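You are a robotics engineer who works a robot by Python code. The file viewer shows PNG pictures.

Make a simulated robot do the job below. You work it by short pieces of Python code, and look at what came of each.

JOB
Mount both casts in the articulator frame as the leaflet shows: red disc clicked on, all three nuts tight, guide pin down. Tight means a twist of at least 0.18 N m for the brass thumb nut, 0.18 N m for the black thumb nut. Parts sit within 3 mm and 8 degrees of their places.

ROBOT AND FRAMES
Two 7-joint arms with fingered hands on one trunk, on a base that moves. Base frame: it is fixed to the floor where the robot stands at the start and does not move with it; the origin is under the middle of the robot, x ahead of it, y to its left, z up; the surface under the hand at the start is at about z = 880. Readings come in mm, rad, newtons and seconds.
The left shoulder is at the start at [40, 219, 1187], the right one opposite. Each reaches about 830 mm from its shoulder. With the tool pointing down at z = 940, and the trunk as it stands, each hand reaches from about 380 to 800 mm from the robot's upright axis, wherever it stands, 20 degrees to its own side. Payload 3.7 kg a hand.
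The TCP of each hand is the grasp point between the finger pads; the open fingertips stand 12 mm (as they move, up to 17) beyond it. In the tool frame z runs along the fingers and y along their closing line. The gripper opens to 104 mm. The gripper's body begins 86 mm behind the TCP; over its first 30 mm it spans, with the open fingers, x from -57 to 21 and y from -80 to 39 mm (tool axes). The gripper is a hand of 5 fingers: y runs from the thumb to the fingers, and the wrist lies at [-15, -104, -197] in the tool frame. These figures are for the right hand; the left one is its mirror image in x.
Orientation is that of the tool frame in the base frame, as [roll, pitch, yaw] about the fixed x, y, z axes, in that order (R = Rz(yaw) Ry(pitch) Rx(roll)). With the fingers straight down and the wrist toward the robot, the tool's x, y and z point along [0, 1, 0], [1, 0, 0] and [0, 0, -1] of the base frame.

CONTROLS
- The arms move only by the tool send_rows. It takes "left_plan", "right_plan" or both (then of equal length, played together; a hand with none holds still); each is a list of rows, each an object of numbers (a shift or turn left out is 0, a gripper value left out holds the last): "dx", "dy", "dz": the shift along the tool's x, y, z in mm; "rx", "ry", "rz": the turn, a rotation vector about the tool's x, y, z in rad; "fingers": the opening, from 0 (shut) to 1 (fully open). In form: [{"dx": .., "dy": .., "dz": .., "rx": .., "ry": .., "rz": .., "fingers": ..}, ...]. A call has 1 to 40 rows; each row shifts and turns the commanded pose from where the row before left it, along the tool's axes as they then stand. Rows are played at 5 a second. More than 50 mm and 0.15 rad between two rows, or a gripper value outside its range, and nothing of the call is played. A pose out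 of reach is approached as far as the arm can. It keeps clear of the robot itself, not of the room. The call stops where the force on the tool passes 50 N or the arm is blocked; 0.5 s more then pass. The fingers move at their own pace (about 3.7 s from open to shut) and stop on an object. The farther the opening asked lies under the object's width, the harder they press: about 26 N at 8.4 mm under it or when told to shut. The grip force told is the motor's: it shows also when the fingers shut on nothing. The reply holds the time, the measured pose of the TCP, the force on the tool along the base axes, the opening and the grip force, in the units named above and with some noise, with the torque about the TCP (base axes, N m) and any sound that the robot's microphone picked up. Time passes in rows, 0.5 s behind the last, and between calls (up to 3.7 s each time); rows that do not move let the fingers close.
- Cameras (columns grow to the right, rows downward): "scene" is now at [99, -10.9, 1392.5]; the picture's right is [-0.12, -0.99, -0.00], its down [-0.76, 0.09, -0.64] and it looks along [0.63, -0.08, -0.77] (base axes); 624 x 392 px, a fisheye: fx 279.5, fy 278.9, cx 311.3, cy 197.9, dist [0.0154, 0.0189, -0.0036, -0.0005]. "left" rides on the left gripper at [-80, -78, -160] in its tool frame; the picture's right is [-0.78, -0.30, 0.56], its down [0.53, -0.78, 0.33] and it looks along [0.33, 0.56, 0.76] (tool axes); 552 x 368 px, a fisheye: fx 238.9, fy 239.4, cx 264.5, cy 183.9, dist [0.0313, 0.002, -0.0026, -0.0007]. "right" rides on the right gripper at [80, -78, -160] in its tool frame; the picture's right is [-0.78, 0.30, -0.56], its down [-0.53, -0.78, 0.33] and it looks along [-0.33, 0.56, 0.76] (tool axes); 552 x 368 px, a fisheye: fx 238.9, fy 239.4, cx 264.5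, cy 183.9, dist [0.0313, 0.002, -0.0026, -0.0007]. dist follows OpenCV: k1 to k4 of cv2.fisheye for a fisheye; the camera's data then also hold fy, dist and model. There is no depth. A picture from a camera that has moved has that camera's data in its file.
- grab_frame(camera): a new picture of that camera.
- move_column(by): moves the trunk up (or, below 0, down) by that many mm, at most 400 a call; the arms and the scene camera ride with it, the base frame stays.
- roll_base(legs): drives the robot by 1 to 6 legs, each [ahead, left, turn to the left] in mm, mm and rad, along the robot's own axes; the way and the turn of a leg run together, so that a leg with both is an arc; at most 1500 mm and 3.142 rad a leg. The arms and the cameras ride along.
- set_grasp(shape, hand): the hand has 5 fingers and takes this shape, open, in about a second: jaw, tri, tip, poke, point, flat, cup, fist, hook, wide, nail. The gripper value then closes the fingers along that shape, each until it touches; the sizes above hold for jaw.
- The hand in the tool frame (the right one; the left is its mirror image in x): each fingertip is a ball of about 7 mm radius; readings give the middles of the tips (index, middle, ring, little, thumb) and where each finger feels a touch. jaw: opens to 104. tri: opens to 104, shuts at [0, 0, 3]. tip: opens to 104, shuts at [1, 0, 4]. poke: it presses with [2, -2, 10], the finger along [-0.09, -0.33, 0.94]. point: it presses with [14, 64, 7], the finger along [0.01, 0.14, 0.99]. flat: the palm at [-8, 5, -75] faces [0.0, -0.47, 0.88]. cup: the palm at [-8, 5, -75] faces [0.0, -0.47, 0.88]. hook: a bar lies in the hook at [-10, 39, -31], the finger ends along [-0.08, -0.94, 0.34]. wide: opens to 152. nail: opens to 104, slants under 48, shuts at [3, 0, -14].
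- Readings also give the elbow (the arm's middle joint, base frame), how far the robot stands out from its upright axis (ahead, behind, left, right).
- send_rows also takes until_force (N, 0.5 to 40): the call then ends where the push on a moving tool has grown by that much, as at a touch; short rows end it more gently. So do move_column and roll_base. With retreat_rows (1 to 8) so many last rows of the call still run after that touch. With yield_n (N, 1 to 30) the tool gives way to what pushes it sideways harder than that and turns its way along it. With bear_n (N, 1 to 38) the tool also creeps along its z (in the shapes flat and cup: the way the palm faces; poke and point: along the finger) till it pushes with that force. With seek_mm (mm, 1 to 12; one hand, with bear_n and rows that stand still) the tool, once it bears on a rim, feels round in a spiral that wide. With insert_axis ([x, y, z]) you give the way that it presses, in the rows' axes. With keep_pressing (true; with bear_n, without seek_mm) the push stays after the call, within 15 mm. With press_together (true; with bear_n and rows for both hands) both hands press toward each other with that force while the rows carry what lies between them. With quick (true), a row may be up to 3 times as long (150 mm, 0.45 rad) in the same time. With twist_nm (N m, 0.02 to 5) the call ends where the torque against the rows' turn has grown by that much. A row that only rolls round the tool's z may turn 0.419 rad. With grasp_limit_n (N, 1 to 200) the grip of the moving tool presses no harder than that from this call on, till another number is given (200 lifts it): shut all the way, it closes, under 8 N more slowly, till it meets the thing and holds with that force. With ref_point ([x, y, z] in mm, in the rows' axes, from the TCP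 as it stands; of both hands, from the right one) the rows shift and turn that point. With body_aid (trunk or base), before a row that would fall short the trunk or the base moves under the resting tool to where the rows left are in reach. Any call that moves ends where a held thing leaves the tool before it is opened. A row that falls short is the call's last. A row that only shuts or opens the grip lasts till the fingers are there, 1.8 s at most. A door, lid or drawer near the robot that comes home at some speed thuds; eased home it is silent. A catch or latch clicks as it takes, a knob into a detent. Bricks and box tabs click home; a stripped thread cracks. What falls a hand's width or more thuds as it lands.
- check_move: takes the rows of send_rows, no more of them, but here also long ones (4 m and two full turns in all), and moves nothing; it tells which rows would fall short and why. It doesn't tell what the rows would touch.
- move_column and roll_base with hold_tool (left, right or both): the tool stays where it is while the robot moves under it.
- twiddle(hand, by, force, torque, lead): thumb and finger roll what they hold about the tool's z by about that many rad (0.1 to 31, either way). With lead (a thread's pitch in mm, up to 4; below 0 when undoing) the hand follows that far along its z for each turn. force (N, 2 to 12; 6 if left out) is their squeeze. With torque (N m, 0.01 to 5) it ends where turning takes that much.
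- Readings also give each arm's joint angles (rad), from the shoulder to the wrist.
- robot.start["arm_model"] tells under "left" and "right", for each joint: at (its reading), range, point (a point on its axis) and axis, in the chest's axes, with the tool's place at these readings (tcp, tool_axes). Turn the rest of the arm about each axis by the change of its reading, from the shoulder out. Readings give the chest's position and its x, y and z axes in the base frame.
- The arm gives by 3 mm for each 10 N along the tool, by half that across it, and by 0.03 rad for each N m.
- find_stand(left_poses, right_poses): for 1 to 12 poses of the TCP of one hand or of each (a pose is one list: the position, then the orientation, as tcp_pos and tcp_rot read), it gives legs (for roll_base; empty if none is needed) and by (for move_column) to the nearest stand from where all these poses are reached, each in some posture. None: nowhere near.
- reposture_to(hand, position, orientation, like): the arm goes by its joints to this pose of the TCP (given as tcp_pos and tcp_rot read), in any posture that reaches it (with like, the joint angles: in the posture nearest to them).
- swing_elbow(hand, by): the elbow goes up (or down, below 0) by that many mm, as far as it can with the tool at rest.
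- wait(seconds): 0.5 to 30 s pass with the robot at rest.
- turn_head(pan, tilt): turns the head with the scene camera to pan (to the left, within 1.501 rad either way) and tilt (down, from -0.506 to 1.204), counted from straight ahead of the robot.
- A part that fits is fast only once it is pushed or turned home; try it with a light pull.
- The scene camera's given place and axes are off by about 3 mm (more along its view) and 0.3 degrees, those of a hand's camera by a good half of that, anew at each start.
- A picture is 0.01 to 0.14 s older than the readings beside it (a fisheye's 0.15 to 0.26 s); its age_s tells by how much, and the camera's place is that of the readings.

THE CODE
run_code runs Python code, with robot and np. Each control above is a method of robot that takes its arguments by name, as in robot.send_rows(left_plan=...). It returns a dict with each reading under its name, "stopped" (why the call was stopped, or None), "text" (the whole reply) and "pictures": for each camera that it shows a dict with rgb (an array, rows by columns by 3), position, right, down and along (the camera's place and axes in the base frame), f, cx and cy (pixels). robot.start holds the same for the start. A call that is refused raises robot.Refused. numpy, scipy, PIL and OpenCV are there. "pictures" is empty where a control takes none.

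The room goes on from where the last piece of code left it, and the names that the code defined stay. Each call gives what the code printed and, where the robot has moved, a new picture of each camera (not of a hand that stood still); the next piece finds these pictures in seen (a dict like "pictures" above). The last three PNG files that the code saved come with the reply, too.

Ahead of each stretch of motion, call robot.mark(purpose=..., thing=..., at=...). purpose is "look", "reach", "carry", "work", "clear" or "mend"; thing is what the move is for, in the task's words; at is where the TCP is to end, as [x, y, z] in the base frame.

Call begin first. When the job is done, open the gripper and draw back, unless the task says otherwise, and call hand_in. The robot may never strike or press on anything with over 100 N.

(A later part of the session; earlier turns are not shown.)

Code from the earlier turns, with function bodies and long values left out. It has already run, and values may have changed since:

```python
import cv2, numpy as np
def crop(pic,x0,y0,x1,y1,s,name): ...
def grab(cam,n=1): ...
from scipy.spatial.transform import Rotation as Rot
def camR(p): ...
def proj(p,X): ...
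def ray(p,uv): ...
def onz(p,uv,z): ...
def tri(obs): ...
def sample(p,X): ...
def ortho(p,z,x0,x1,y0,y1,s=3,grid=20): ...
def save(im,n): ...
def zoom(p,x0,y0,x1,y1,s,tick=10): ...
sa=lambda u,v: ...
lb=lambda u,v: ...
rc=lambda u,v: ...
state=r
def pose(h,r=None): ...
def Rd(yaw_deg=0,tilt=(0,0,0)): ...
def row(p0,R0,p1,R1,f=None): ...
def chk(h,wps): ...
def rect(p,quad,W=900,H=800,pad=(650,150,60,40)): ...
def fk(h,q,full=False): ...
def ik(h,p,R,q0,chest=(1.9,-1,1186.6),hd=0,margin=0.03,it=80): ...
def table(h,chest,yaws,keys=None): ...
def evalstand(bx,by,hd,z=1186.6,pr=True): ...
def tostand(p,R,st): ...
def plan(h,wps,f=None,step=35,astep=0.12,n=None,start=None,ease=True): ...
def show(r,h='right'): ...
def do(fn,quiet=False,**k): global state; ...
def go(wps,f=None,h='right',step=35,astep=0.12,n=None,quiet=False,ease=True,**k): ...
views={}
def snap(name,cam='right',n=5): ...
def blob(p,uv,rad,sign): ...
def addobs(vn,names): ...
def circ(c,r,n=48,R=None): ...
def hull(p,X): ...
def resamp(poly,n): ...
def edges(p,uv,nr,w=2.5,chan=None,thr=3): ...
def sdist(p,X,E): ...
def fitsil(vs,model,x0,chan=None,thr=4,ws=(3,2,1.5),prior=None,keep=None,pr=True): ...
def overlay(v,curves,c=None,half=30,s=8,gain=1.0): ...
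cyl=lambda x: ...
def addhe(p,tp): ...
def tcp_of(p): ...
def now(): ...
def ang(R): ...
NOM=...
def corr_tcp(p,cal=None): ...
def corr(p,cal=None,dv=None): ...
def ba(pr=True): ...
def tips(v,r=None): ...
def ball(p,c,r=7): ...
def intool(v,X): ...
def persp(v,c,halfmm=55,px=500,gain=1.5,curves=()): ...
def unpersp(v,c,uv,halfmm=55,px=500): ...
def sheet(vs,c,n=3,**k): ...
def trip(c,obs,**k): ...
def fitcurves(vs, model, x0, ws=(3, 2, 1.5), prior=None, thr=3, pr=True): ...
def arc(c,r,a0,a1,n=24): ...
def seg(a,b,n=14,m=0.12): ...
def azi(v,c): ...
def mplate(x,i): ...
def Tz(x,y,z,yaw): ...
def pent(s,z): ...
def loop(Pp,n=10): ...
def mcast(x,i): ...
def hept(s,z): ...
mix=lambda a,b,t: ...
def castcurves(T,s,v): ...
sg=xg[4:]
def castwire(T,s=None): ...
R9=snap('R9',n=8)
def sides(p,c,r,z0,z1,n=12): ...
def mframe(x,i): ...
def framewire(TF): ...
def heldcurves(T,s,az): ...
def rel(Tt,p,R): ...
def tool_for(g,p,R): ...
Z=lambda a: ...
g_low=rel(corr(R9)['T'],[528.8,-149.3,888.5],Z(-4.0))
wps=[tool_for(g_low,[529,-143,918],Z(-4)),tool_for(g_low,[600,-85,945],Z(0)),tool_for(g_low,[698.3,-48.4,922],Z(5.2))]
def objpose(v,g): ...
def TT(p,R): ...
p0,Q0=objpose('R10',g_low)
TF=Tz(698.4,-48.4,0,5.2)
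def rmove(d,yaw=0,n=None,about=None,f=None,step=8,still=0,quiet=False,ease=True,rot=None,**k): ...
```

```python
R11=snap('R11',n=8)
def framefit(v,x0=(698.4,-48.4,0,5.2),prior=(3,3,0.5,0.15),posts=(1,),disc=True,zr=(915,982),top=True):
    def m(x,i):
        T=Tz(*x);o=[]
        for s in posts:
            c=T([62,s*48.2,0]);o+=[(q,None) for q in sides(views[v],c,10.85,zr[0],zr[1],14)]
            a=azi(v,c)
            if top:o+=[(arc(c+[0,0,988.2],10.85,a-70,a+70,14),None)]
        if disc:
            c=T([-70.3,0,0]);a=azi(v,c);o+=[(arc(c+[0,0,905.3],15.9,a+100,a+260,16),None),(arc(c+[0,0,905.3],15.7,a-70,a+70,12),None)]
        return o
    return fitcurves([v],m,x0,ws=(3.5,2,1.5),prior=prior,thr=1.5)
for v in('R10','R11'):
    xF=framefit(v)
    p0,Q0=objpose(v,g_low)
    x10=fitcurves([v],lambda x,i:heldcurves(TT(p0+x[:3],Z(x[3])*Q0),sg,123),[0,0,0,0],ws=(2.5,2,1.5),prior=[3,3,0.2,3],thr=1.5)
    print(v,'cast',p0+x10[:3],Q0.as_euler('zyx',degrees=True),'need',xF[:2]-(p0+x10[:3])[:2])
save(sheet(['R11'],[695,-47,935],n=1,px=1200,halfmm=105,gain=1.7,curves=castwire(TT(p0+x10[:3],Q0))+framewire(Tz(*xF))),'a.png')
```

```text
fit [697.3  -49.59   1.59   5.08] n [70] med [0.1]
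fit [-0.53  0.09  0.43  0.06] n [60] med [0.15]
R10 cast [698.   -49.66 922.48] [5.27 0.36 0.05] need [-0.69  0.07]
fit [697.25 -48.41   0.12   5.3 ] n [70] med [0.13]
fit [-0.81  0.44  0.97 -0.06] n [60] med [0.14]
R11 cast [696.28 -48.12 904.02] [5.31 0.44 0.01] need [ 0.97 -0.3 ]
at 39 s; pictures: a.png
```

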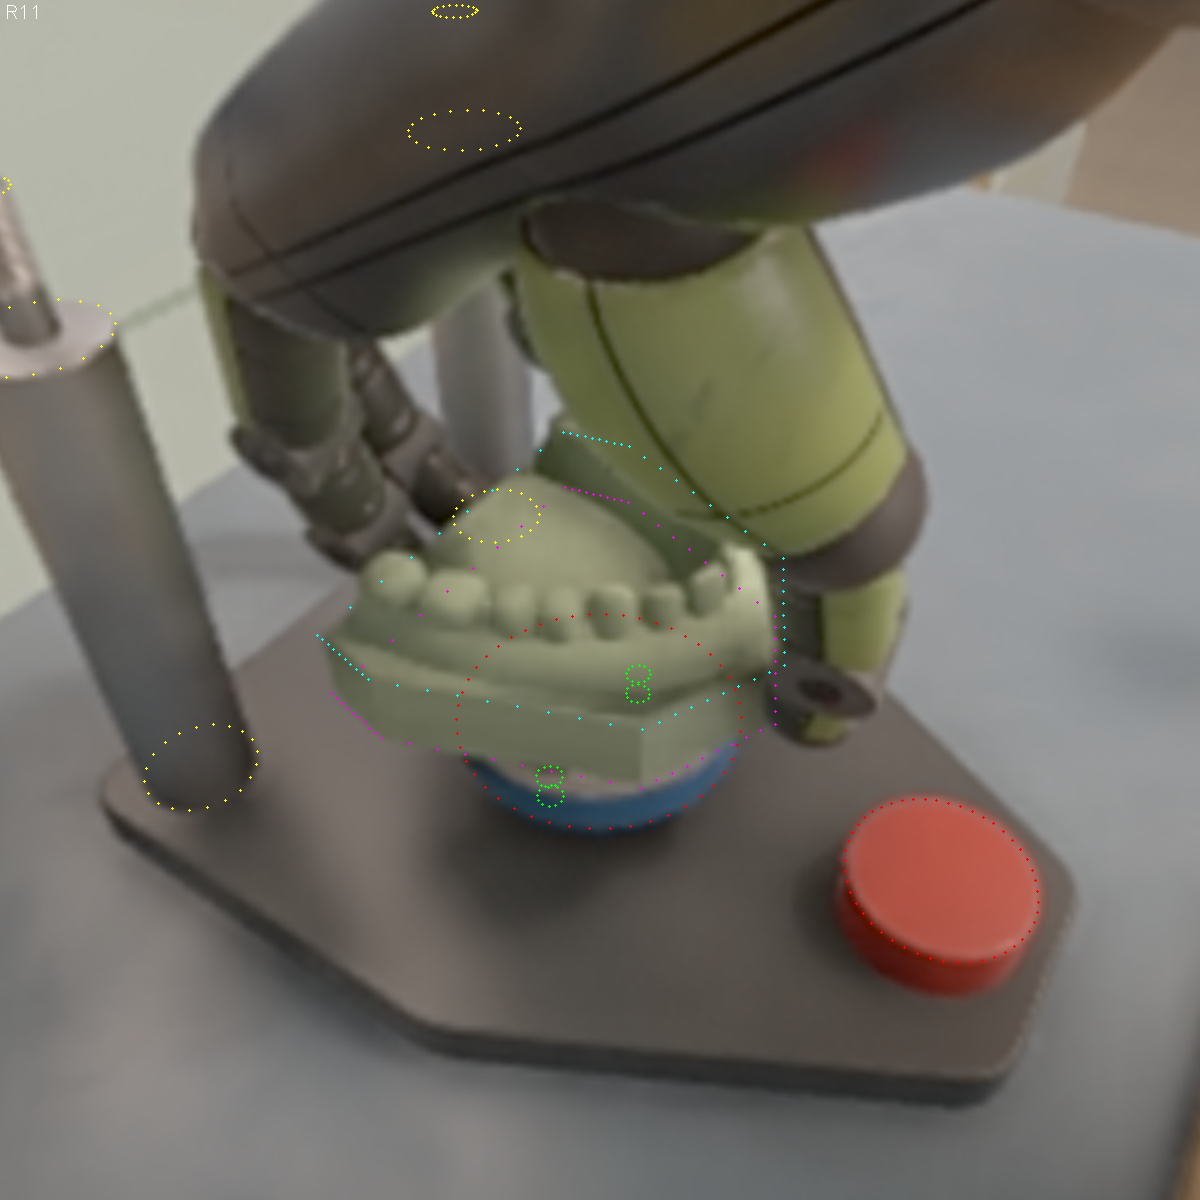

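```python
def brows(ds,f=None):
    R=pose('right')[1];o=[]
    for d in ds:
        v=R.inv().apply(np.array(d,float));o.append(dict(dx=float(v[0]),dy=float(v[1]),dz=float(v[2])))
        if f is not None:o[-1]['fingers']=f
    return o
do('send_rows',right_plan=brows([[0.9,-0.4,-1]]+[[0,0,-1.4]]*10),until_force=5)
```

```text
time: 41.8
right_tcp_pos: [696.8, -46.8, 923.5]
right_tcp_rot: [-3.137, 0.279, 1.678]
right_wrist_force: [-1.4, 0.0, -1.7]
right_torque: [0.02, 0.0, 0.0]
right_opening: 60.7
right_grasp_force: 13.1
right_shape: tri
right_fingertips: [[8.1, 37.1, 4.5], [-9.5, 37.6, 4.2], [-25.9, -4.1, -66.8], [-37.5, -6.4, -70.5], [-0.3, -41.5, 3.3]]
right_touch: [[7.2, 32.5, 4.3], [-8.8, 31.7, 4.4], -, -, [1.6, -36.2, 3.4]]
right_joint angles: [1.567, -0.021, -1.888, 0.717, -1.991, 1.025, -2.37]
right_elbow: [357.6, -190.4, 1176.9]
right joints allow a turn about the tool's z of: [0.524, -0.349]
chest position: [5.4, 1.7, 1184.7]
stopped in row 11 (right hand): the force on the tool changed by as much as was asked; the commanded pose now lies on the row's line, as far along as the tool got
at 42 s; pictures: scene, right
```

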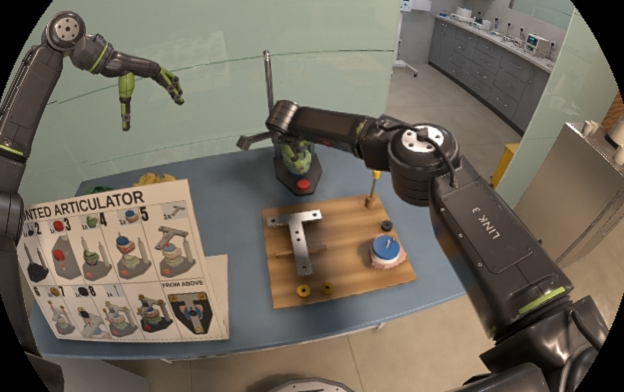

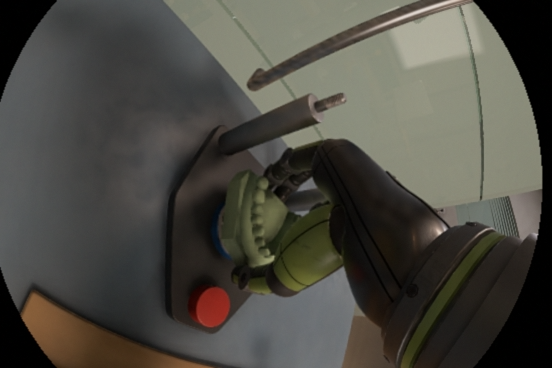

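```python
robot.mark(purpose='work',thing='lower cast',at=[697,-47,923])
do('send_rows',right_plan=brows([[0,0,-1.5]]*5),until_force=12)
R12=snap('R12',n=8)
v='R12';xF=framefit(v);p0,Q0=objpose(v,g_low)
x10=fitcurves([v],lambda x,i:heldcurves(TT(p0+x[:3],Z(x[3])*Q0),sg,123),[0,0,0,0],ws=(2.5,2,1.5),prior=[3,3,0.2,3],thr=1.5)
print(v,'cast',p0+x10[:3],Q0.as_euler('zyx',degrees=True),'need',xF[:2]-(p0+x10[:3])[:2])
save(sheet([v],[695,-47,915],n=1,px=900,halfmm=70,gain=1.9,curves=castwire(TT(p0+x10[:3],Q0))[:1]),'a.png')
cu=[391,-198,920]
uvs=['L0','R0','S0','L2','S5','R1']
save(sheet(uvs,cu),'b.png')
```

```text
time: 43.3
right_tcp_pos: [697.0, -46.8, 922.9]
right_tcp_rot: [3.141, 0.278, 1.676]
right_wrist_force: [-3.2, 0.2, 10.2]
right_torque: [0.01, -0.04, -0.01]
right_opening: 60.5
right_grasp_force: 16.1
right_shape: tri
right_fingertips: [[7.6, 35.7, 4.1], [-9.1, 35.7, 2.7], [-25.9, -4.1, -66.8], [-37.5, -6.4, -70.5], [-0.6, -40.7, 2.7]]
right_touch: [[7.3, 31.7, 4.6], [-8.6, 32.1, 3.4], -, -, [-0.3, -35.6, 1.9]]
right_joint angles: [1.56, -0.024, -1.89, 0.709, -1.995, 1.016, -2.368]
right_elbow: [355.6, -191.2, 1177.6]
right joints allow a turn about the tool's z of: [0.524, -0.349]
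chest position: [2.7, 2.4, 1184.3]
fit [696.89 -47.98   1.26   5.22] n [70] med [0.11]
fit [-1.15  0.21  1.65 -0.54] n [56] med [0.19]
R12 cast [697.12 -47.8  895.01] [5.28 0.08 0.12] need [-0.24 -0.19]
at 43 s; pictures: scene, a.png, b.png
```

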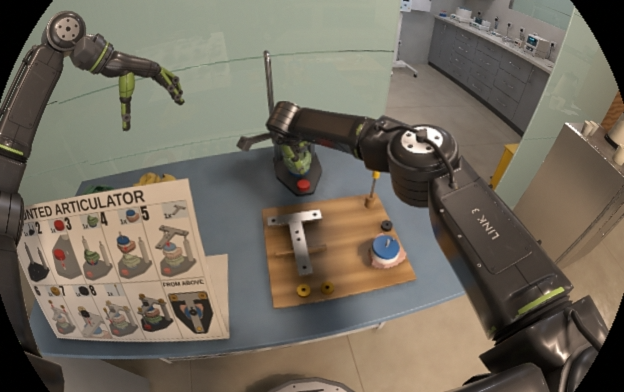

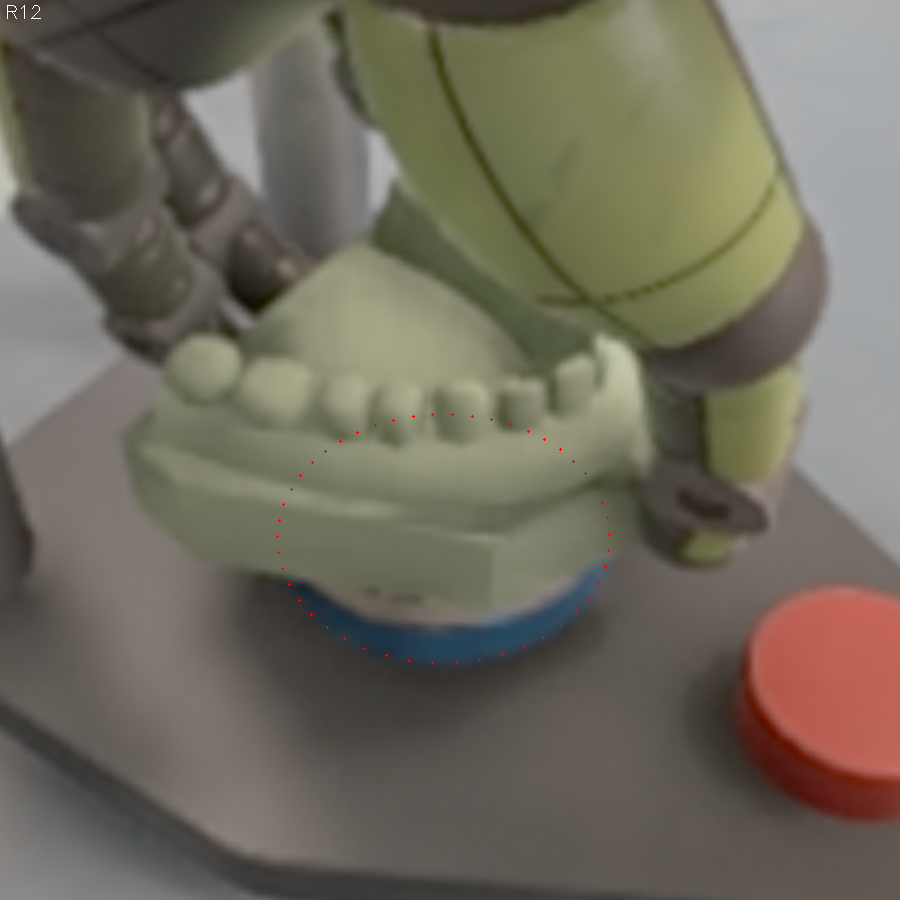

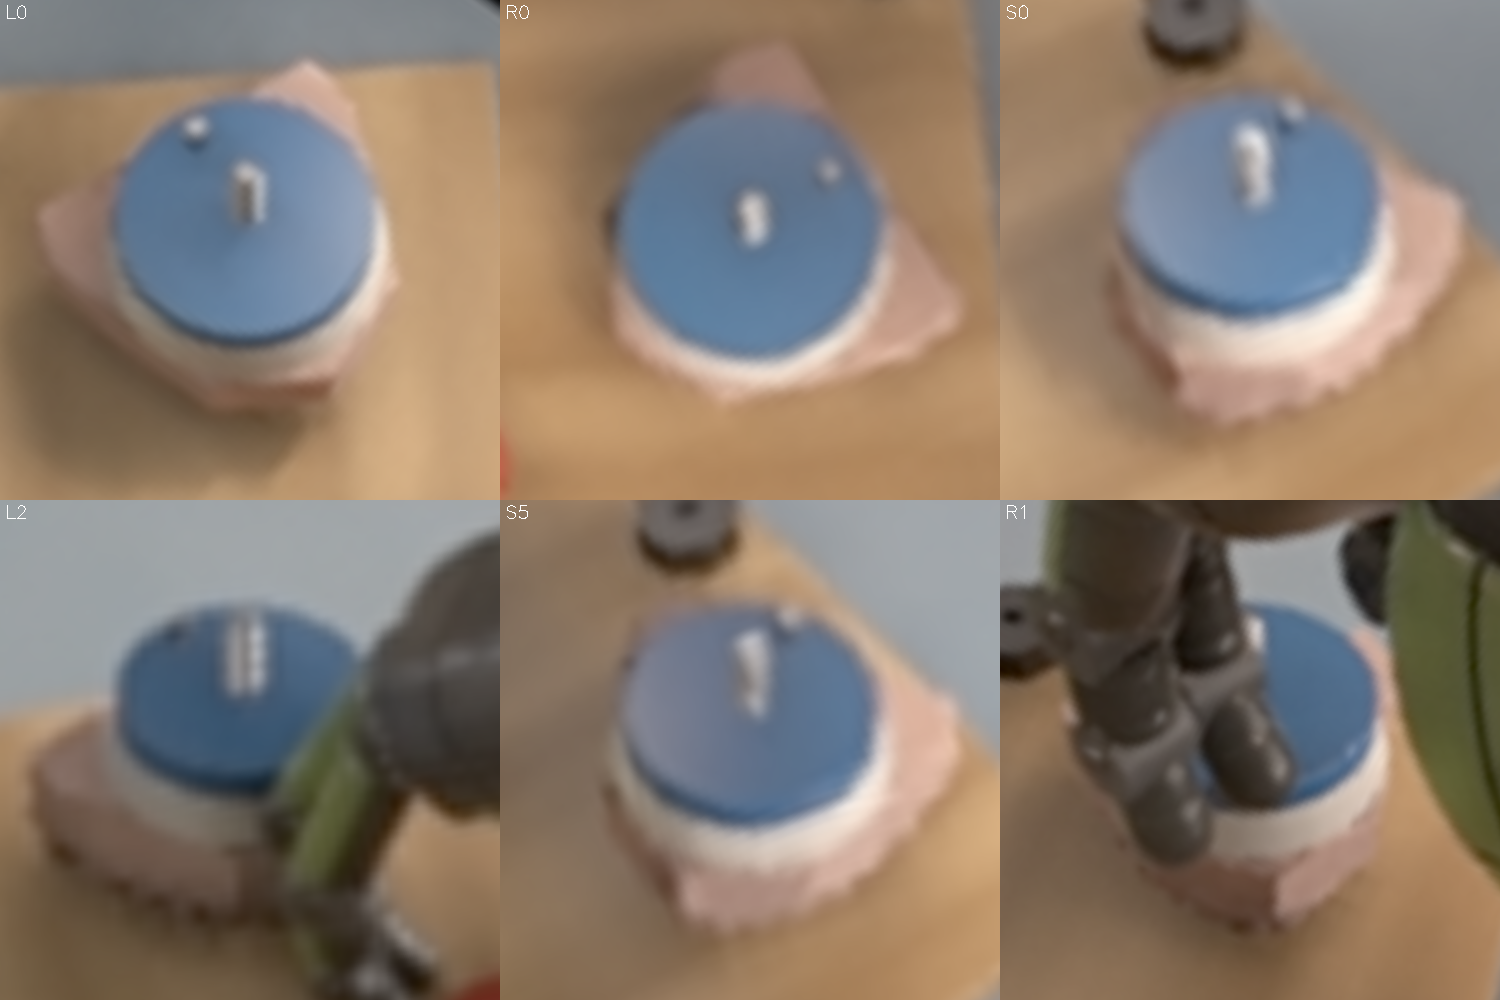

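```python
xu=fitsil(['L0','R0','S0','S1'],cyl,[391,-198,933,939,28],chan=(-1,0,1),prior=[5,5,1,3,1])
kk=trip(cu,dict(L0=(196,127),R0=(828,171),S0=(1291,109)));print(kk,np.degrees(np.arctan2(kk[0][1]-xu[1],kk[0][0]-xu[0])))
Ru=Rd(-50);gu=np.array([xu[0],xu[1],932.5])
p,R=pose('right')
wps=[(p-R.apply([0,0,42]),R),([560,-90,1000],Rd(-15)*Rot.from_euler('y',-8,degrees=True)),([425,-175,1000],Rd(-43)),(gu+[0,0,48],Ru)]
print(chk('right',wps+[(gu,Ru),([500,-110,1020],Rd(-25)),([697,-48,1010],Rd(10)),([697,-48,980],Rd(10))])['text'])
robot.mark(purpose='clear',thing='lower cast',at=[float(a) for a in wps[0][0]])
do('send_rows',True,right_plan=brows([[0,0,3],[0,0,2.5]])[:1]+brows([[0,0,3]],f=80/104)+[{'fingers':82/104}])
robot.mark(purpose='reach',thing='upper cast',at=[float(a) for a in gu])
print(state['right_opening'],pose('right')[0])
do('send_rows',right_plan=plan('right',wps,step=26)+[{},{}])
```

```text
fit [ 391.79 -198.71  932.25  938.44   27.74] n [70, 70, 70, 70] med [np.float64(0.17), np.float64(0.21), np.float64(0.09), np.float64(0.12)]
(array([ 402.33, -215.03,  946.21]), [array([0.1, 0.2]), array([0.2, 0.1]), array([-0.2, -0.1])]) -57.15904388818653
every row is in reach
right fingertips at the last pose, as now bent (base frame): [[731.0, -35.0, 969.0], [734.0, -51.0, 970.0], [698.0, -75.0, 1039.0], [698.0, -86.0, 1044.0], [657.0, -57.0, 970.0]]
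81.6 [697.5 -47.8 922.4]
time: 49.9
right_tcp_pos: [390.6, -197.6, 979.1]
right_tcp_rot: [3.139, -0.001, 0.698]
right_wrist_force: [-0.5, -0.7, 0.8]
right_mean force: [0.03, -0.06, 0.19]
right_torque: [-0.04, 0.0, -0.02]
right_opening: 81.5
right_grasp_force: 0.0
right_shape: tri
right_fingertips: [[7.7, 48.5, 4.0], [-9.6, 47.8, 3.8], [-25.2, -7.3, -54.7], [-36.8, -9.0, -62.2], [0.1, -49.1, 3.0]]
right_joint angles: [1.937, 0.681, -1.997, 2.309, -1.897, 1.749, -0.682]
right_elbow: [286.7, -403.8, 1268.7]
right joints allow a turn about the tool's z of: [4.363, -1.745]
chest position: [3.9, -0.2, 1183.1]
at 50 s; pictures: scene, right
```

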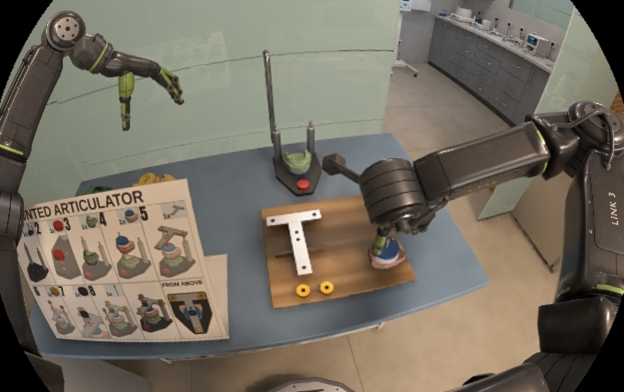

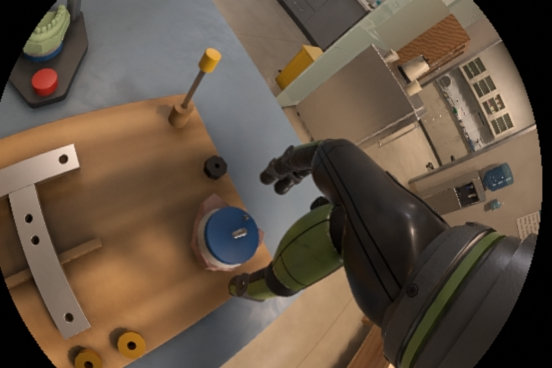

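```python
R13=snap('R13',n=8);addobs('R13',['T_R','T_k','T_s','T_p','nut2'])
ba(['R13','T_k','nut2','snap'])
xu=fitsil(['R13','L0','R0','S0','S1'],cyl,xu,chan=(-1,0,1),prior=[5,5,1,3,1])
def upwire(T,h=0):
    return [T(circ([0,0,0],27.8)),T(np.vstack([circ([0,0,z],3.5,14) for z in(0,21)])),T(np.vstack([circ([20,0,z],2.5,12) for z in(0,6)])),T(loop(hept(sg,-20)))]
save(sheet(['R13','R0'],[391,-198,925],n=2,px=750,halfmm=55,gain=1.7,curves=upwire(Tz(xu[0],xu[1],xu[3],-57))),'a.png')
save(sheet(['R13'],[391,-198,925],n=1,px=900,halfmm=55,gain=1.7),'b.png')
```

```text
scene [ 2.52  0.19  2.92 -1.43  1.   -2.32] [1.61 1.78 1.77 2.79 2.36 2.31]
left [-0.08  0.12  1.61 -2.05 -0.45 -0.7 ] [0.88 0.86 1.   1.58 1.89 1.6 ]
right [ 0.24 -0.54  2.24  0.73 -1.51  0.57] [0.63 0.43 0.78 1.24 1.23 1.05]
T_k [472.45 -24.33 909.71] [0.43 0.39 0.9 ]
nut2 [337.51 -70.26 902.01] [0.44 0.42 0.92]
snap [628.82 -53.45 898.27] [0.64 0.51 1.2 ]
R13 [ 0.24 -0.81  0.23 -0.46 -0.3  -0.86] chi 0.62
fit [ 393.64 -197.45  931.23  937.22   27.81] n [70, 70, 70, 70, 70] med [np.float64(0.14), np.float64(0.31), np.float64(0.13), np.float64(0.11), np.float64(0.2)]
at 50 s; pictures: a.png, b.png
```

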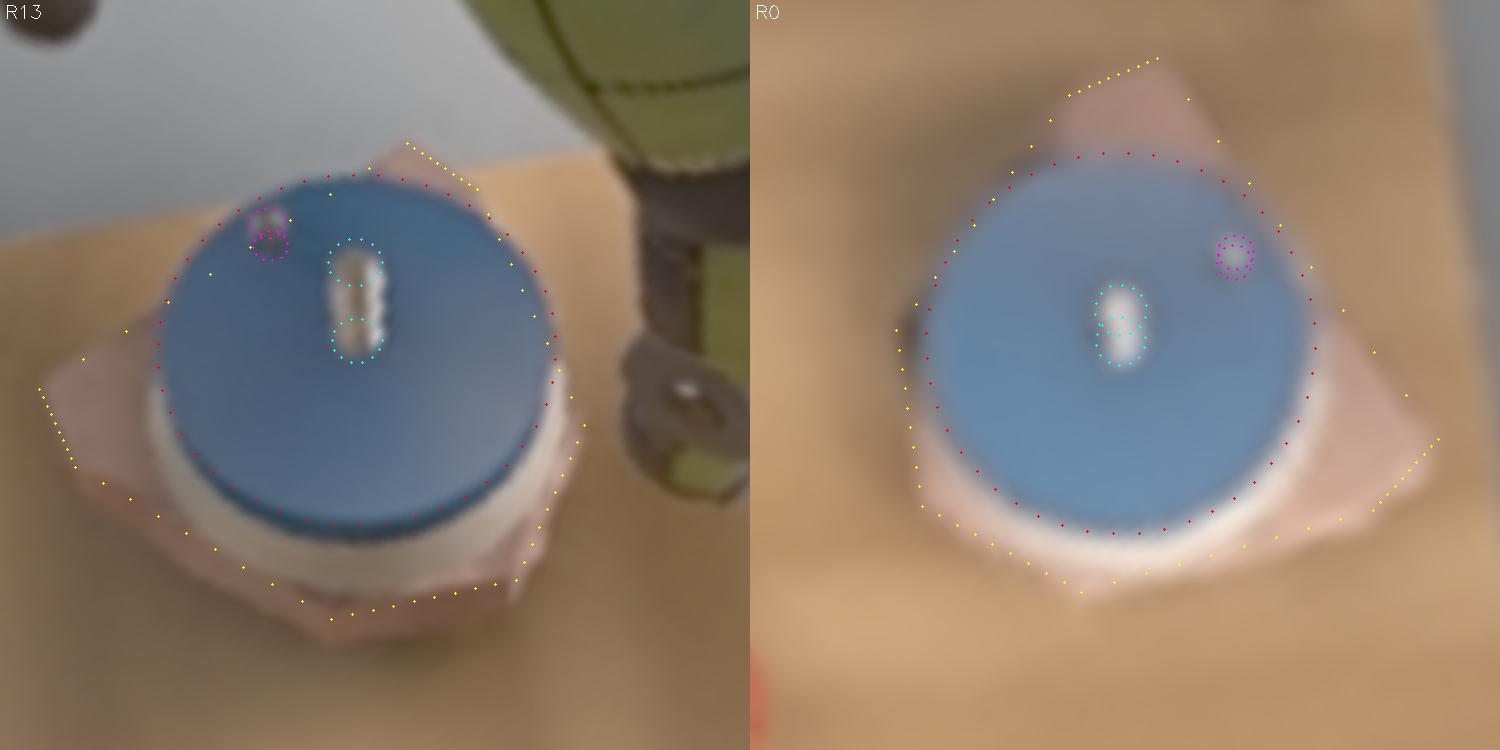

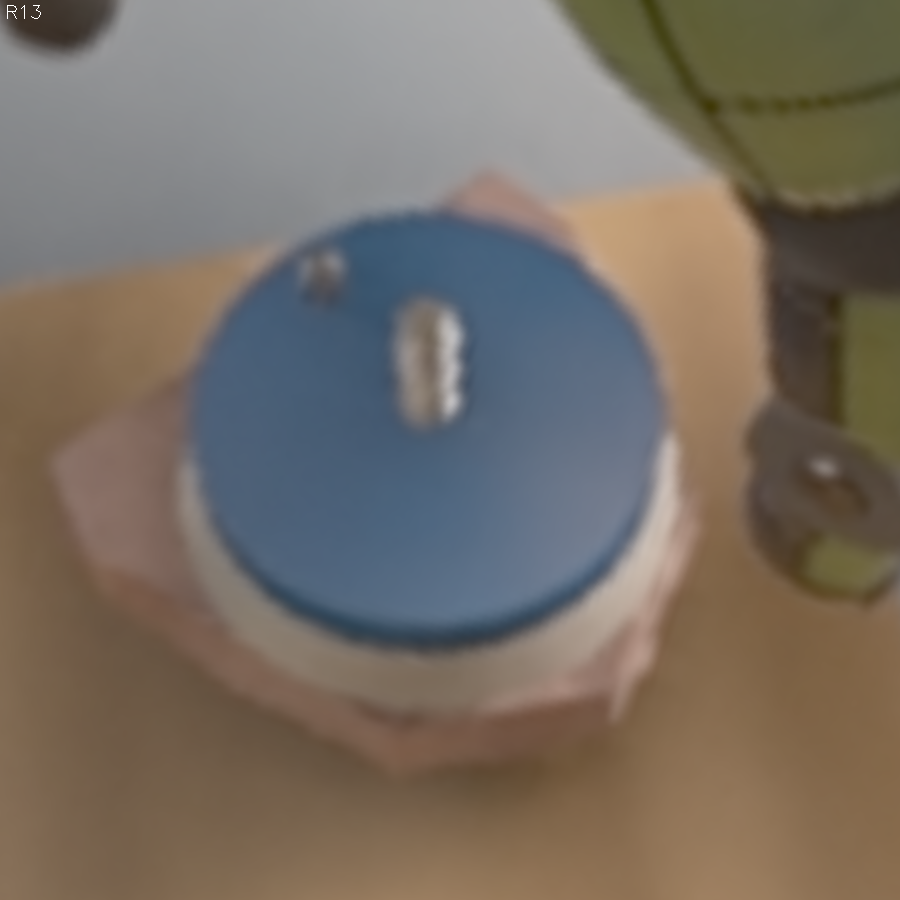

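```python
gu=np.array([393.0,-196.8,935.0])
robot.mark(purpose='reach',thing='upper cast',at=[float(a) for a in gu])
do('send_rows',True,right_plan=plan('right',[(gu,Ru)],f=68/104,step=10));print(pose('right')[0])
do('send_rows',right_plan=[{'fingers':42/104},{},{}],grasp_limit_n=20)
```

```text
[ 393.1 -198.9  934.2]
time: 53.1
right_tcp_pos: [393.4, -198.5, 934.3]
right_tcp_rot: [-3.141, -0.005, 0.698]
right_wrist_force: [1.0, -1.0, 1.2]
right_mean force: [-0.33, 0.02, 0.07]
right_torque: [0.0, 0.0, -0.02]
right_opening: 46.2
right_grasp_force: 14.0
right_shape: tri
right_fingertips: [[9.4, 31.3, 4.1], [-9.3, 31.5, 4.2], [-24.9, -7.0, -63.1], [-36.7, -6.8, -69.0], [0.2, -32.4, 3.2]]
right_touch: [[6.8, 27.2, 4.1], [-7.4, 26.6, 3.9], -, -, [0.0, -27.1, 2.9]]
right_joint angles: [1.834, 0.661, -2.059, 2.283, -2.023, 1.703, -0.634]
right_elbow: [293.8, -401.7, 1241.6]
right joints allow a turn about the tool's z of: [4.363, -1.571]
chest position: [4.0, -0.2, 1183.1]
at 53 s; pictures: scene, right
```

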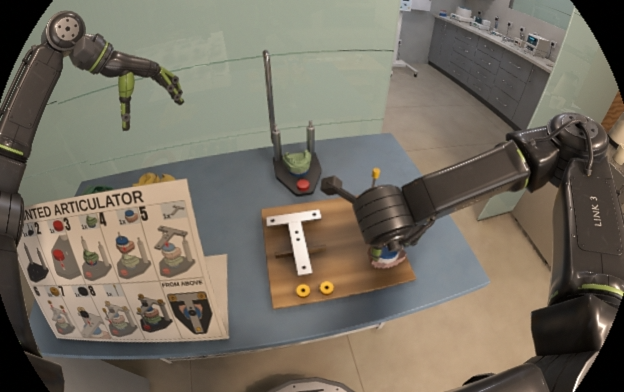

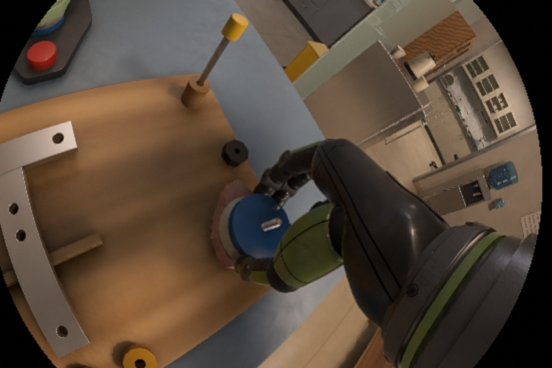

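```python
R14=snap('R14',n=8)
def upcurves(T,v,full=True):
    U=T(hept(sg,-20));c=T([0,0,0]);a=azi(v,c)
    o=[(arc(c,27.8,a-150,a-75,16),None),(arc(c,27.8,a+150,a+185,8),None),(arc(c-[0,0,6],27.9,a-70,a+35,22),None)]
    o+=[(seg(mix(U[6],U[0],.8),U[0],6),None),(seg(U[0],U[1],6,.2),None)]
    return o
x14=fitcurves(['R14'],lambda x,i:upcurves(Tz(*x),'R14'),[393.6,-198,938,-57],ws=(2.5,2,1.5),prior=[3,3,.3,3],thr=1.5)
save(sheet(['R14'],[391,-198,925],n=1,px=900,halfmm=55,gain=1.7,curves=upwire(Tz(*x14))),'a.png')
g_up=rel(corr(R14)['T'],x14[:3],Z(-57));print(g_up[0])
wps=[tool_for(g_up,[397,-192,975],Z(-55)),tool_for(g_up,[480,-105,1025],Z(-30)),tool_for(g_up,[610,-58,1030],Z(-3)),tool_for(g_up,[697.2,-48.2,1004],Z(5.2))]
print(chk('right',wps+[tool_for(g_up,[697.2,-48.2,982],Z(5.2))])['text'])
robot.mark(purpose='carry',thing='upper cast',at=[697,-48,985])
do('send_rows',right_plan=plan('right',wps,f=36/104,step=24)+[{},{}])
```

```text
fit [ 393.98 -199.31  938.09  -59.9 ] n [54] med [0.16]
[-0.05  0.99 -3.79]
every row is in reach
right fingertips at the last pose, as now bent (base frame): [[725.0, -32.0, 974.0], [730.0, -49.0, 973.0], [695.0, -73.0, 1041.0], [698.0, -85.0, 1046.0], [665.0, -54.0, 975.0]]
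time: 58.7
right_tcp_pos: [696.9, -48.2, 999.7]
right_tcp_rot: [-3.141, -0.005, 1.782]
right_wrist_force: [0.2, 0.4, -2.1]
right_mean force: [-0.09, 0.02, -1.74]
right_torque: [-0.02, -0.02, -0.01]
right_opening: 45.5
right_grasp_force: 19.7
right_shape: tri
right_fingertips: [[9.4, 31.3, 4.1], [-9.3, 31.5, 4.2], [-24.7, -5.4, -64.8], [-37.0, -5.2, -70.5], [0.2, -32.4, 3.2]]
right_touch: [[8.6, 27.2, 3.7], [-7.4, 26.3, 4.4], -, -, [0.6, -26.8, 2.7]]
right_joint angles: [1.677, 0.175, -1.761, 0.874, -1.723, 0.941, -2.545]
right_elbow: [354.9, -255.4, 1215.4]
right joints allow a turn about the tool's z of: [0.873, -0.175]
chest position: [4.7, 2.0, 1183.6]
at 59 s; pictures: scene, right, a.png
```

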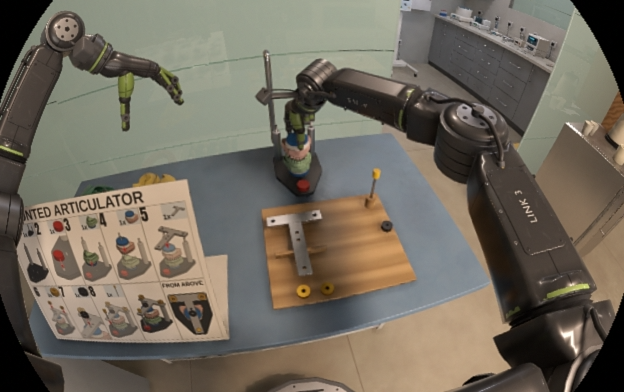

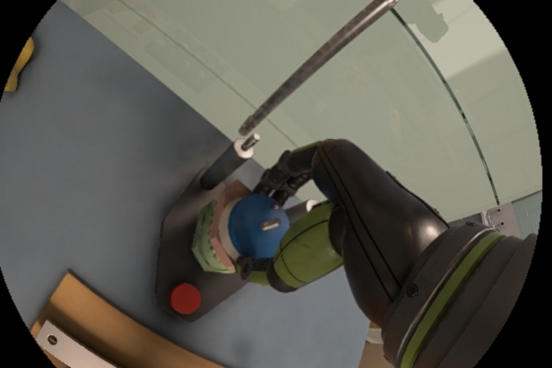

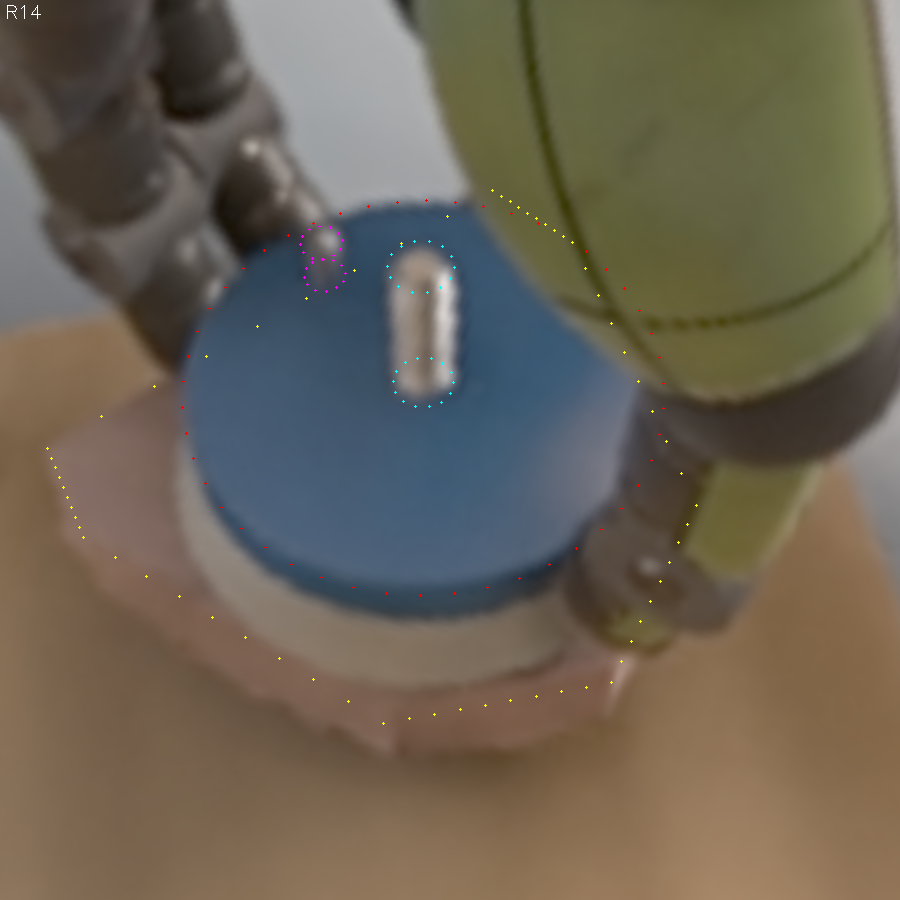

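```python
R15=snap('R15',n=10);L6=snap('L6','left',10);S7=snap('S7','scene',10)
def upcurves(T,v,s=None,th=7.5,full=False):
    s=su if s is None else s
    U=T(hept(s,s[7]));Lo=T(hept(s,s[7]-13));c=T([0,0,0]);a=azi(v,c);r=s[8];th=s[9]
    o=[arc(c,r,a-150,a-85,16),arc(c,r,a+165,a+190,6),arc(c-[0,0,th],r,a-70,a+35,22)]
    o+=[seg(mix(U[6],U[0],.8),U[0],8),seg(U[0],U[1],8,.2),seg(U[2],Lo[2],4,.25),seg(Lo[1],mix(Lo[1],Lo[2],.5),6)]
    if full:o+=[arc(c,r,a+90,a+165,16),seg(U[6],mix(U[6],U[0],.08),3,.3),seg(U[6],U[5],6,.2),seg(U[3],U[4],8,.2)]
    return [(q,None) for q in o]
su=np.r_[sg[:7],-20,27.8,7]
def m2(x,i):
    T=Tz(*x[:4]);s=x[4:]
    if i==0:return upcurves(T,'R13',s,full=True)
    U=T(hept(s,s[7]));c=T([0,0,0]);v=['R0','L0'][i-1];a=azi(v,c)
    return [(q,None) for q in [arc(c,s[8],a+90,a+270,20),arc(c-[0,0,s[9]],s[8],a-70,a+70,16),seg(mix(U[6],U[0],.8),U[0],5),seg(mix(U[6],U[0],.2),U[6],5),seg(U[0],U[1],4,.25),seg(U[5],U[6],4,.25)]]
x13=fitcurves(['R13','R0','L0'],m2,np.r_[393.6,-197.4,938,-57,su],ws=(2,1.5,1.2),prior=[3,3,.5,3]+[1.5]*8+[.3,1],thr=1.5);su=x13[4:]
x14=fitcurves(['R14'],lambda x,i:upcurves(Tz(*x),'R14'),[393.6,-198,x13[2],-58],ws=(2.5,2,1.5),prior=[3,3,.3,3],thr=1.5)
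p0,Q0=objpose('R15',g_up)
x15=fitcurves(['R15'],lambda x,i:upcurves(Tz(*x),'R15'),np.r_[p0,3],ws=(2.5,2,1.5),prior=[3,3,.3,3],thr=1.5)
xF=framefit('R15');print(p0,Q0.as_euler('zyx',degrees=True))
save(np.hstack([sheet([v],x[:3]-[0,0,8],n=1,px=540,halfmm=50,gain=1.7,curves=upwire(Tz(*x))) for v,x in(('R13',x13[:4]),('R14',x14),('R15',x15))]),'a.png')
save(sheet(['R15'],[697,-47,965],n=1,px=1100,halfmm=90,gain=1.7,curves=framewire(Tz(*xF))+castwire(Tz(xF[0],xF[1],894+xF[2],xF[3]))),'b.png')
save(sheet(['L6','S7'],[697,-47,960],n=2,px=700,halfmm=85,gain=1.5,curves=upwire(Tz(*x15))+framewire(Tz(*xF))),'c.png')
```

```text
fit [ 393.74 -197.21  937.37  -57.5    32.33   35.65   17.37   38.98  -24.03   25.86  -36.69  -18.66   27.71    6.7 ] n [102, 51, 51] med [0.1, 0.17, 0.18]
fit [ 394.11 -199.4   938.17  -57.78] n [62] med [0.14]
fit [ 697.95  -48.01 1003.39    4.34] n [63] med [0.09]
fit [697.44 -49.45   2.36   5.2 ] n [67] med [0.1]
[ 697.88  -48.05 1003.49] [ 5.18 -0.02 -0.08]
at 59 s; pictures: a.png, b.png, c.png
```

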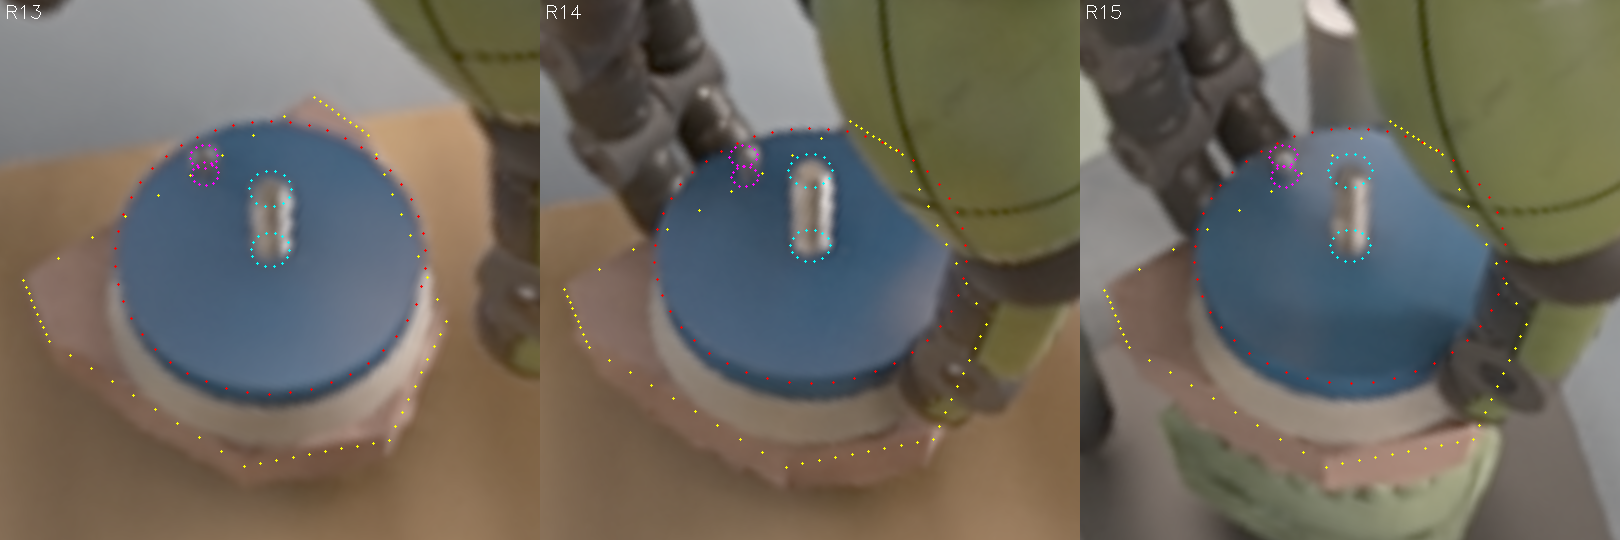

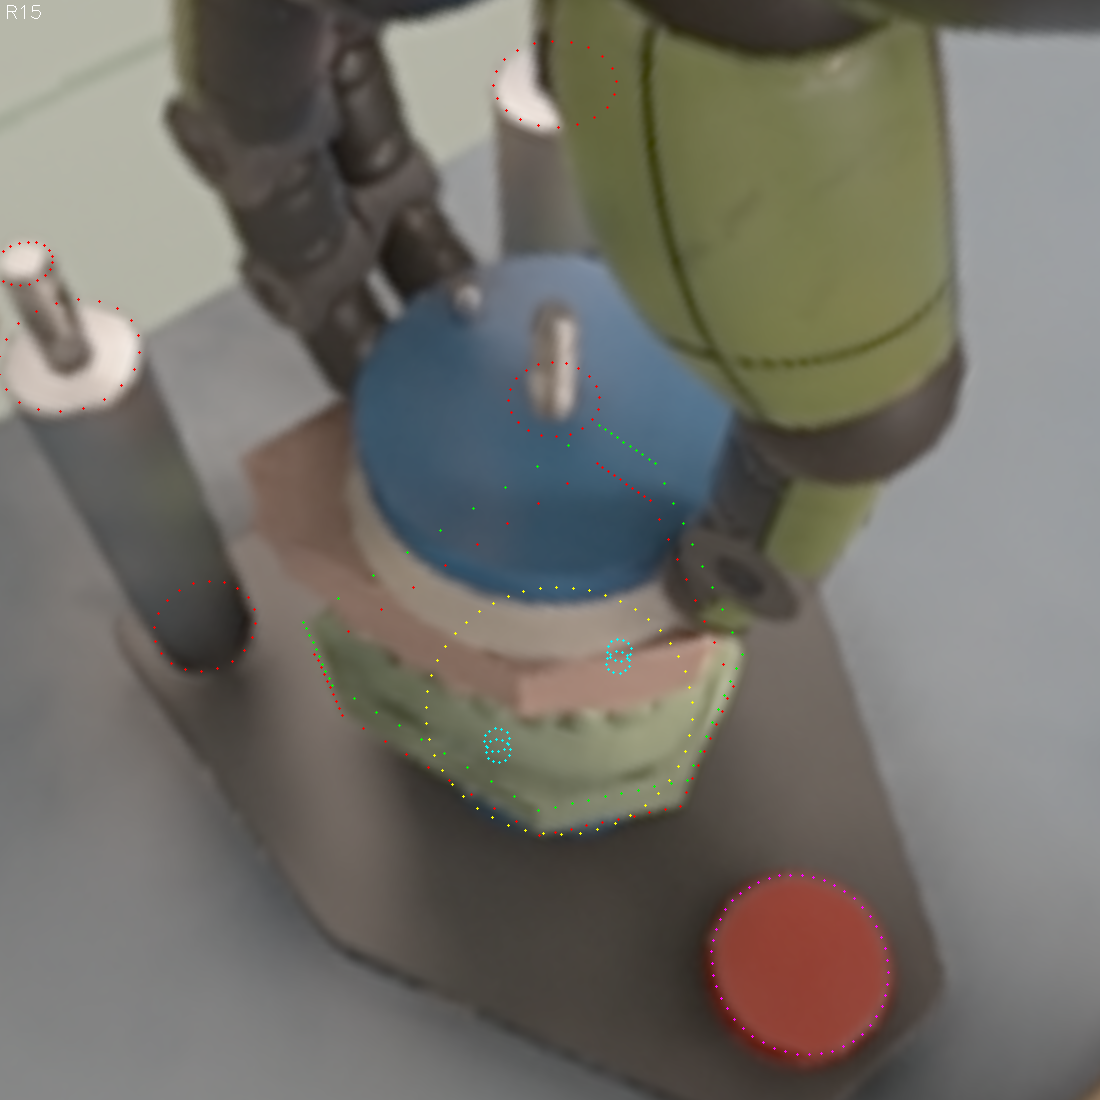

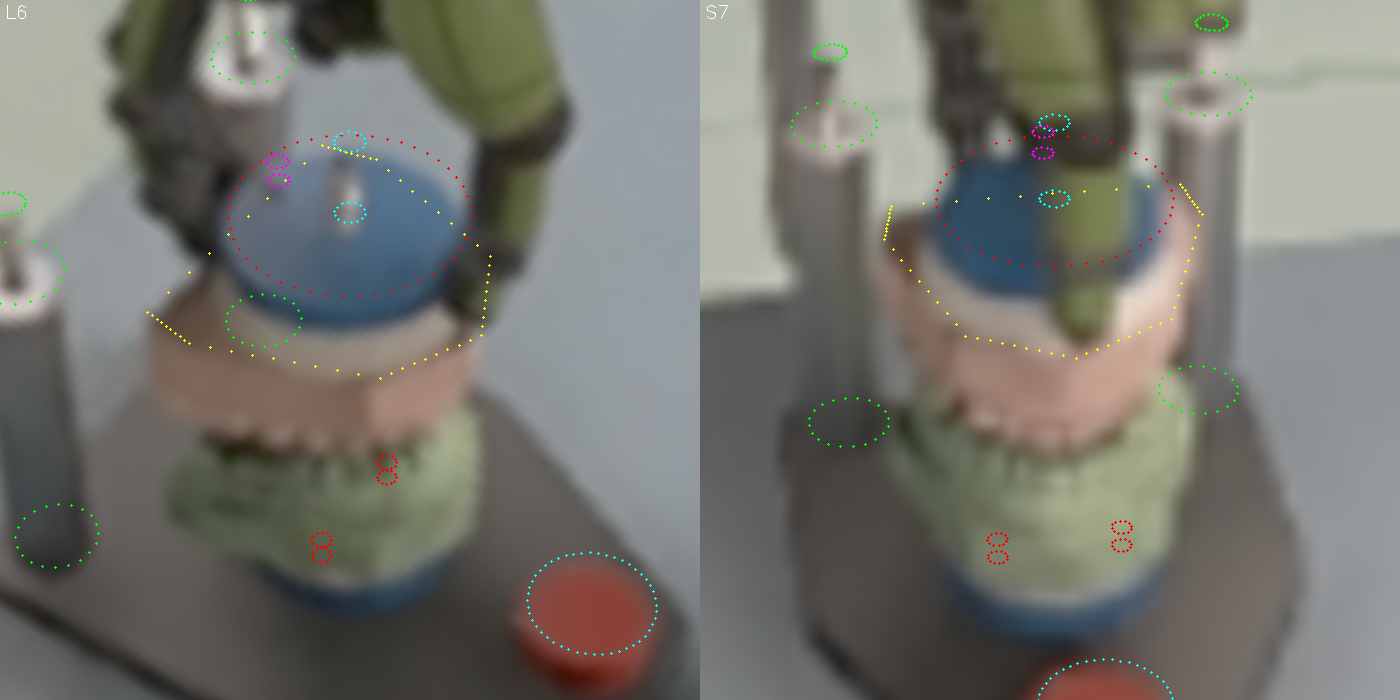

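```python
rmove([-0.3,-1.6,-7],yaw=0.9,step=3,still=1)
```

```text
time: 59.7
right_tcp_pos: [696.4, -49.2, 991.9]
right_tcp_rot: [-3.136, -0.002, 1.8]
right_wrist_force: [-0.4, -0.1, -1.1]
right_torque: [0.01, -0.01, -0.01]
right_opening: 45.5
right_grasp_force: 20.1
right_shape: tri
right_fingertips: [[9.4, 31.3, 4.1], [-9.3, 31.5, 4.2], [-24.7, -5.4, -64.8], [-37.0, -5.2, -70.5], [0.2, -32.4, 3.2]]
right_touch: [[8.2, 27.4, 3.4], [-6.6, 27.1, 3.9], -, -, [-0.5, -27.2, 3.8]]
right_joint angles: [1.663, 0.182, -1.759, 0.873, -1.719, 0.929, -2.571]
right_elbow: [356.6, -257.7, 1211.3]
right joints allow a turn about the tool's z of: [0.873, -0.175]
chest position: [4.8, 2.0, 1183.6]
at 60 s; pictures: scene, right
```

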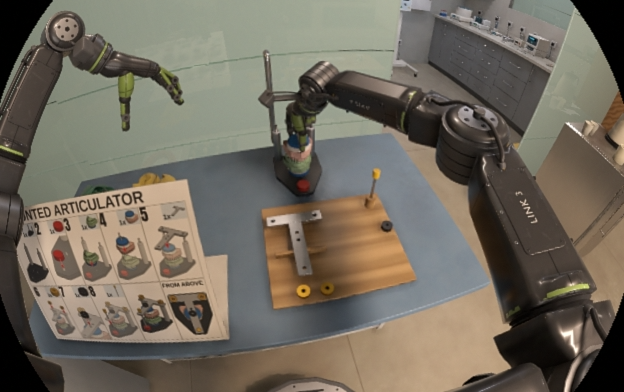

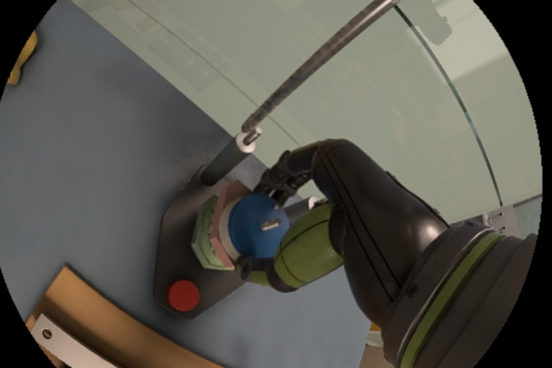

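```python
def upcheck(v):
    snap(v,n=10);p0,Q0=objpose(v,g_up)
    x=fitcurves([v],lambda x,i:upcurves(Tz(*x),v),np.r_[p0,5],ws=(2.5,2,1.5),prior=[3,3,.3,3],thr=1.5)
    xF=framefit(v,x0=(697.3,-48.8,1.2,5.2));print('need',xF[:2]-x[:2],xF[3]-x[3],'plate over shoulder',x[2]-988.2-xF[2]);return x,xF
x,xF=upcheck('R16')
```

```text
fit [697.45 -49.   995.64   5.87] n [66] med [0.12]
fit [697.77 -47.    -0.57   5.28] n [69] med [0.11]
need [0.32 2.  ] -0.5895553309942114 plate over shoulder 8.00531971786259
at 60 s; pictures: none, as the robot has not moved
```

```python
for v in('R5','R6','R7','R9','R10','R11','R12','R13','R14','R15','R16'):
    p=views[v];t,R=p['tcp'];R2_=Rot.from_matrix(camR(p))*NOM['right'][1].inv()
    print(v,t,p['position']-R2_.apply(NOM['right'][0])-t,(R2_*R.inv()).as_rotvec()*1000)
L7=snap('L7','left',10);S8=snap('S8','scene',10)
save(sheet(['R15','R16'],[697,-47,965],n=2,px=800,halfmm=90,gain=1.7,curves=framewire(Tz(697.4,-48.4,0,5.2))),'a.png')
save(sheet(['L6','L7','S7','S8'],[697,-47,960],n=2,px=600,halfmm=85,gain=1.5,curves=upwire(Tz(*x))[:2]+framewire(Tz(697.4,-48.4,0,5.2))),'b.png')
```

```text
R5 [628.4 -55.2 945.3] [ 0.36 -2.37  0.16] [-0.91  0.21  0.94]
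R6 [627.3 -53.3 906.9] [-0.11 -1.29  0.76] [-0.53 -1.41  0.53]
R7 [ 527.5 -133.8  962.7] [1.07 0.77 1.68] [-0.98 -3.44  0.16]
R9 [ 527.9 -148.1  918.3] [1.56 0.52 0.43] [-0.49 -0.54  0.75]
R10 [697.4 -48.5 951.6] [0.08 0.47 1.45] [ 0.12 -2.09 -1.52]
R11 [696.  -47.3 932.6] [ 2.24 -0.71  1.01] [-0.75 -1.34  0.42]
R12 [697.  -46.8 922.9] [ 0.46 -0.11  0.9 ] [-0.41 -2.3   0.04]
R13 [ 390.6 -197.6  979.1] [ 0.43 -0.55  1.24] [-1.14 -0.58 -1.72]
R14 [ 393.4 -198.5  934.3] [ 0.72 -0.27  1.95] [-0.13 -1.74 -3.15]
R15 [696.9 -48.2 999.7] [1.82 1.1  0.81] [-1.37 -1.8  -0.76]
R16 [696.4 -49.2 991.9] [ 1.79 -0.89  0.83] [ 1.36 -2.18 -2.49]
at 60 s; pictures: a.png, b.png
```

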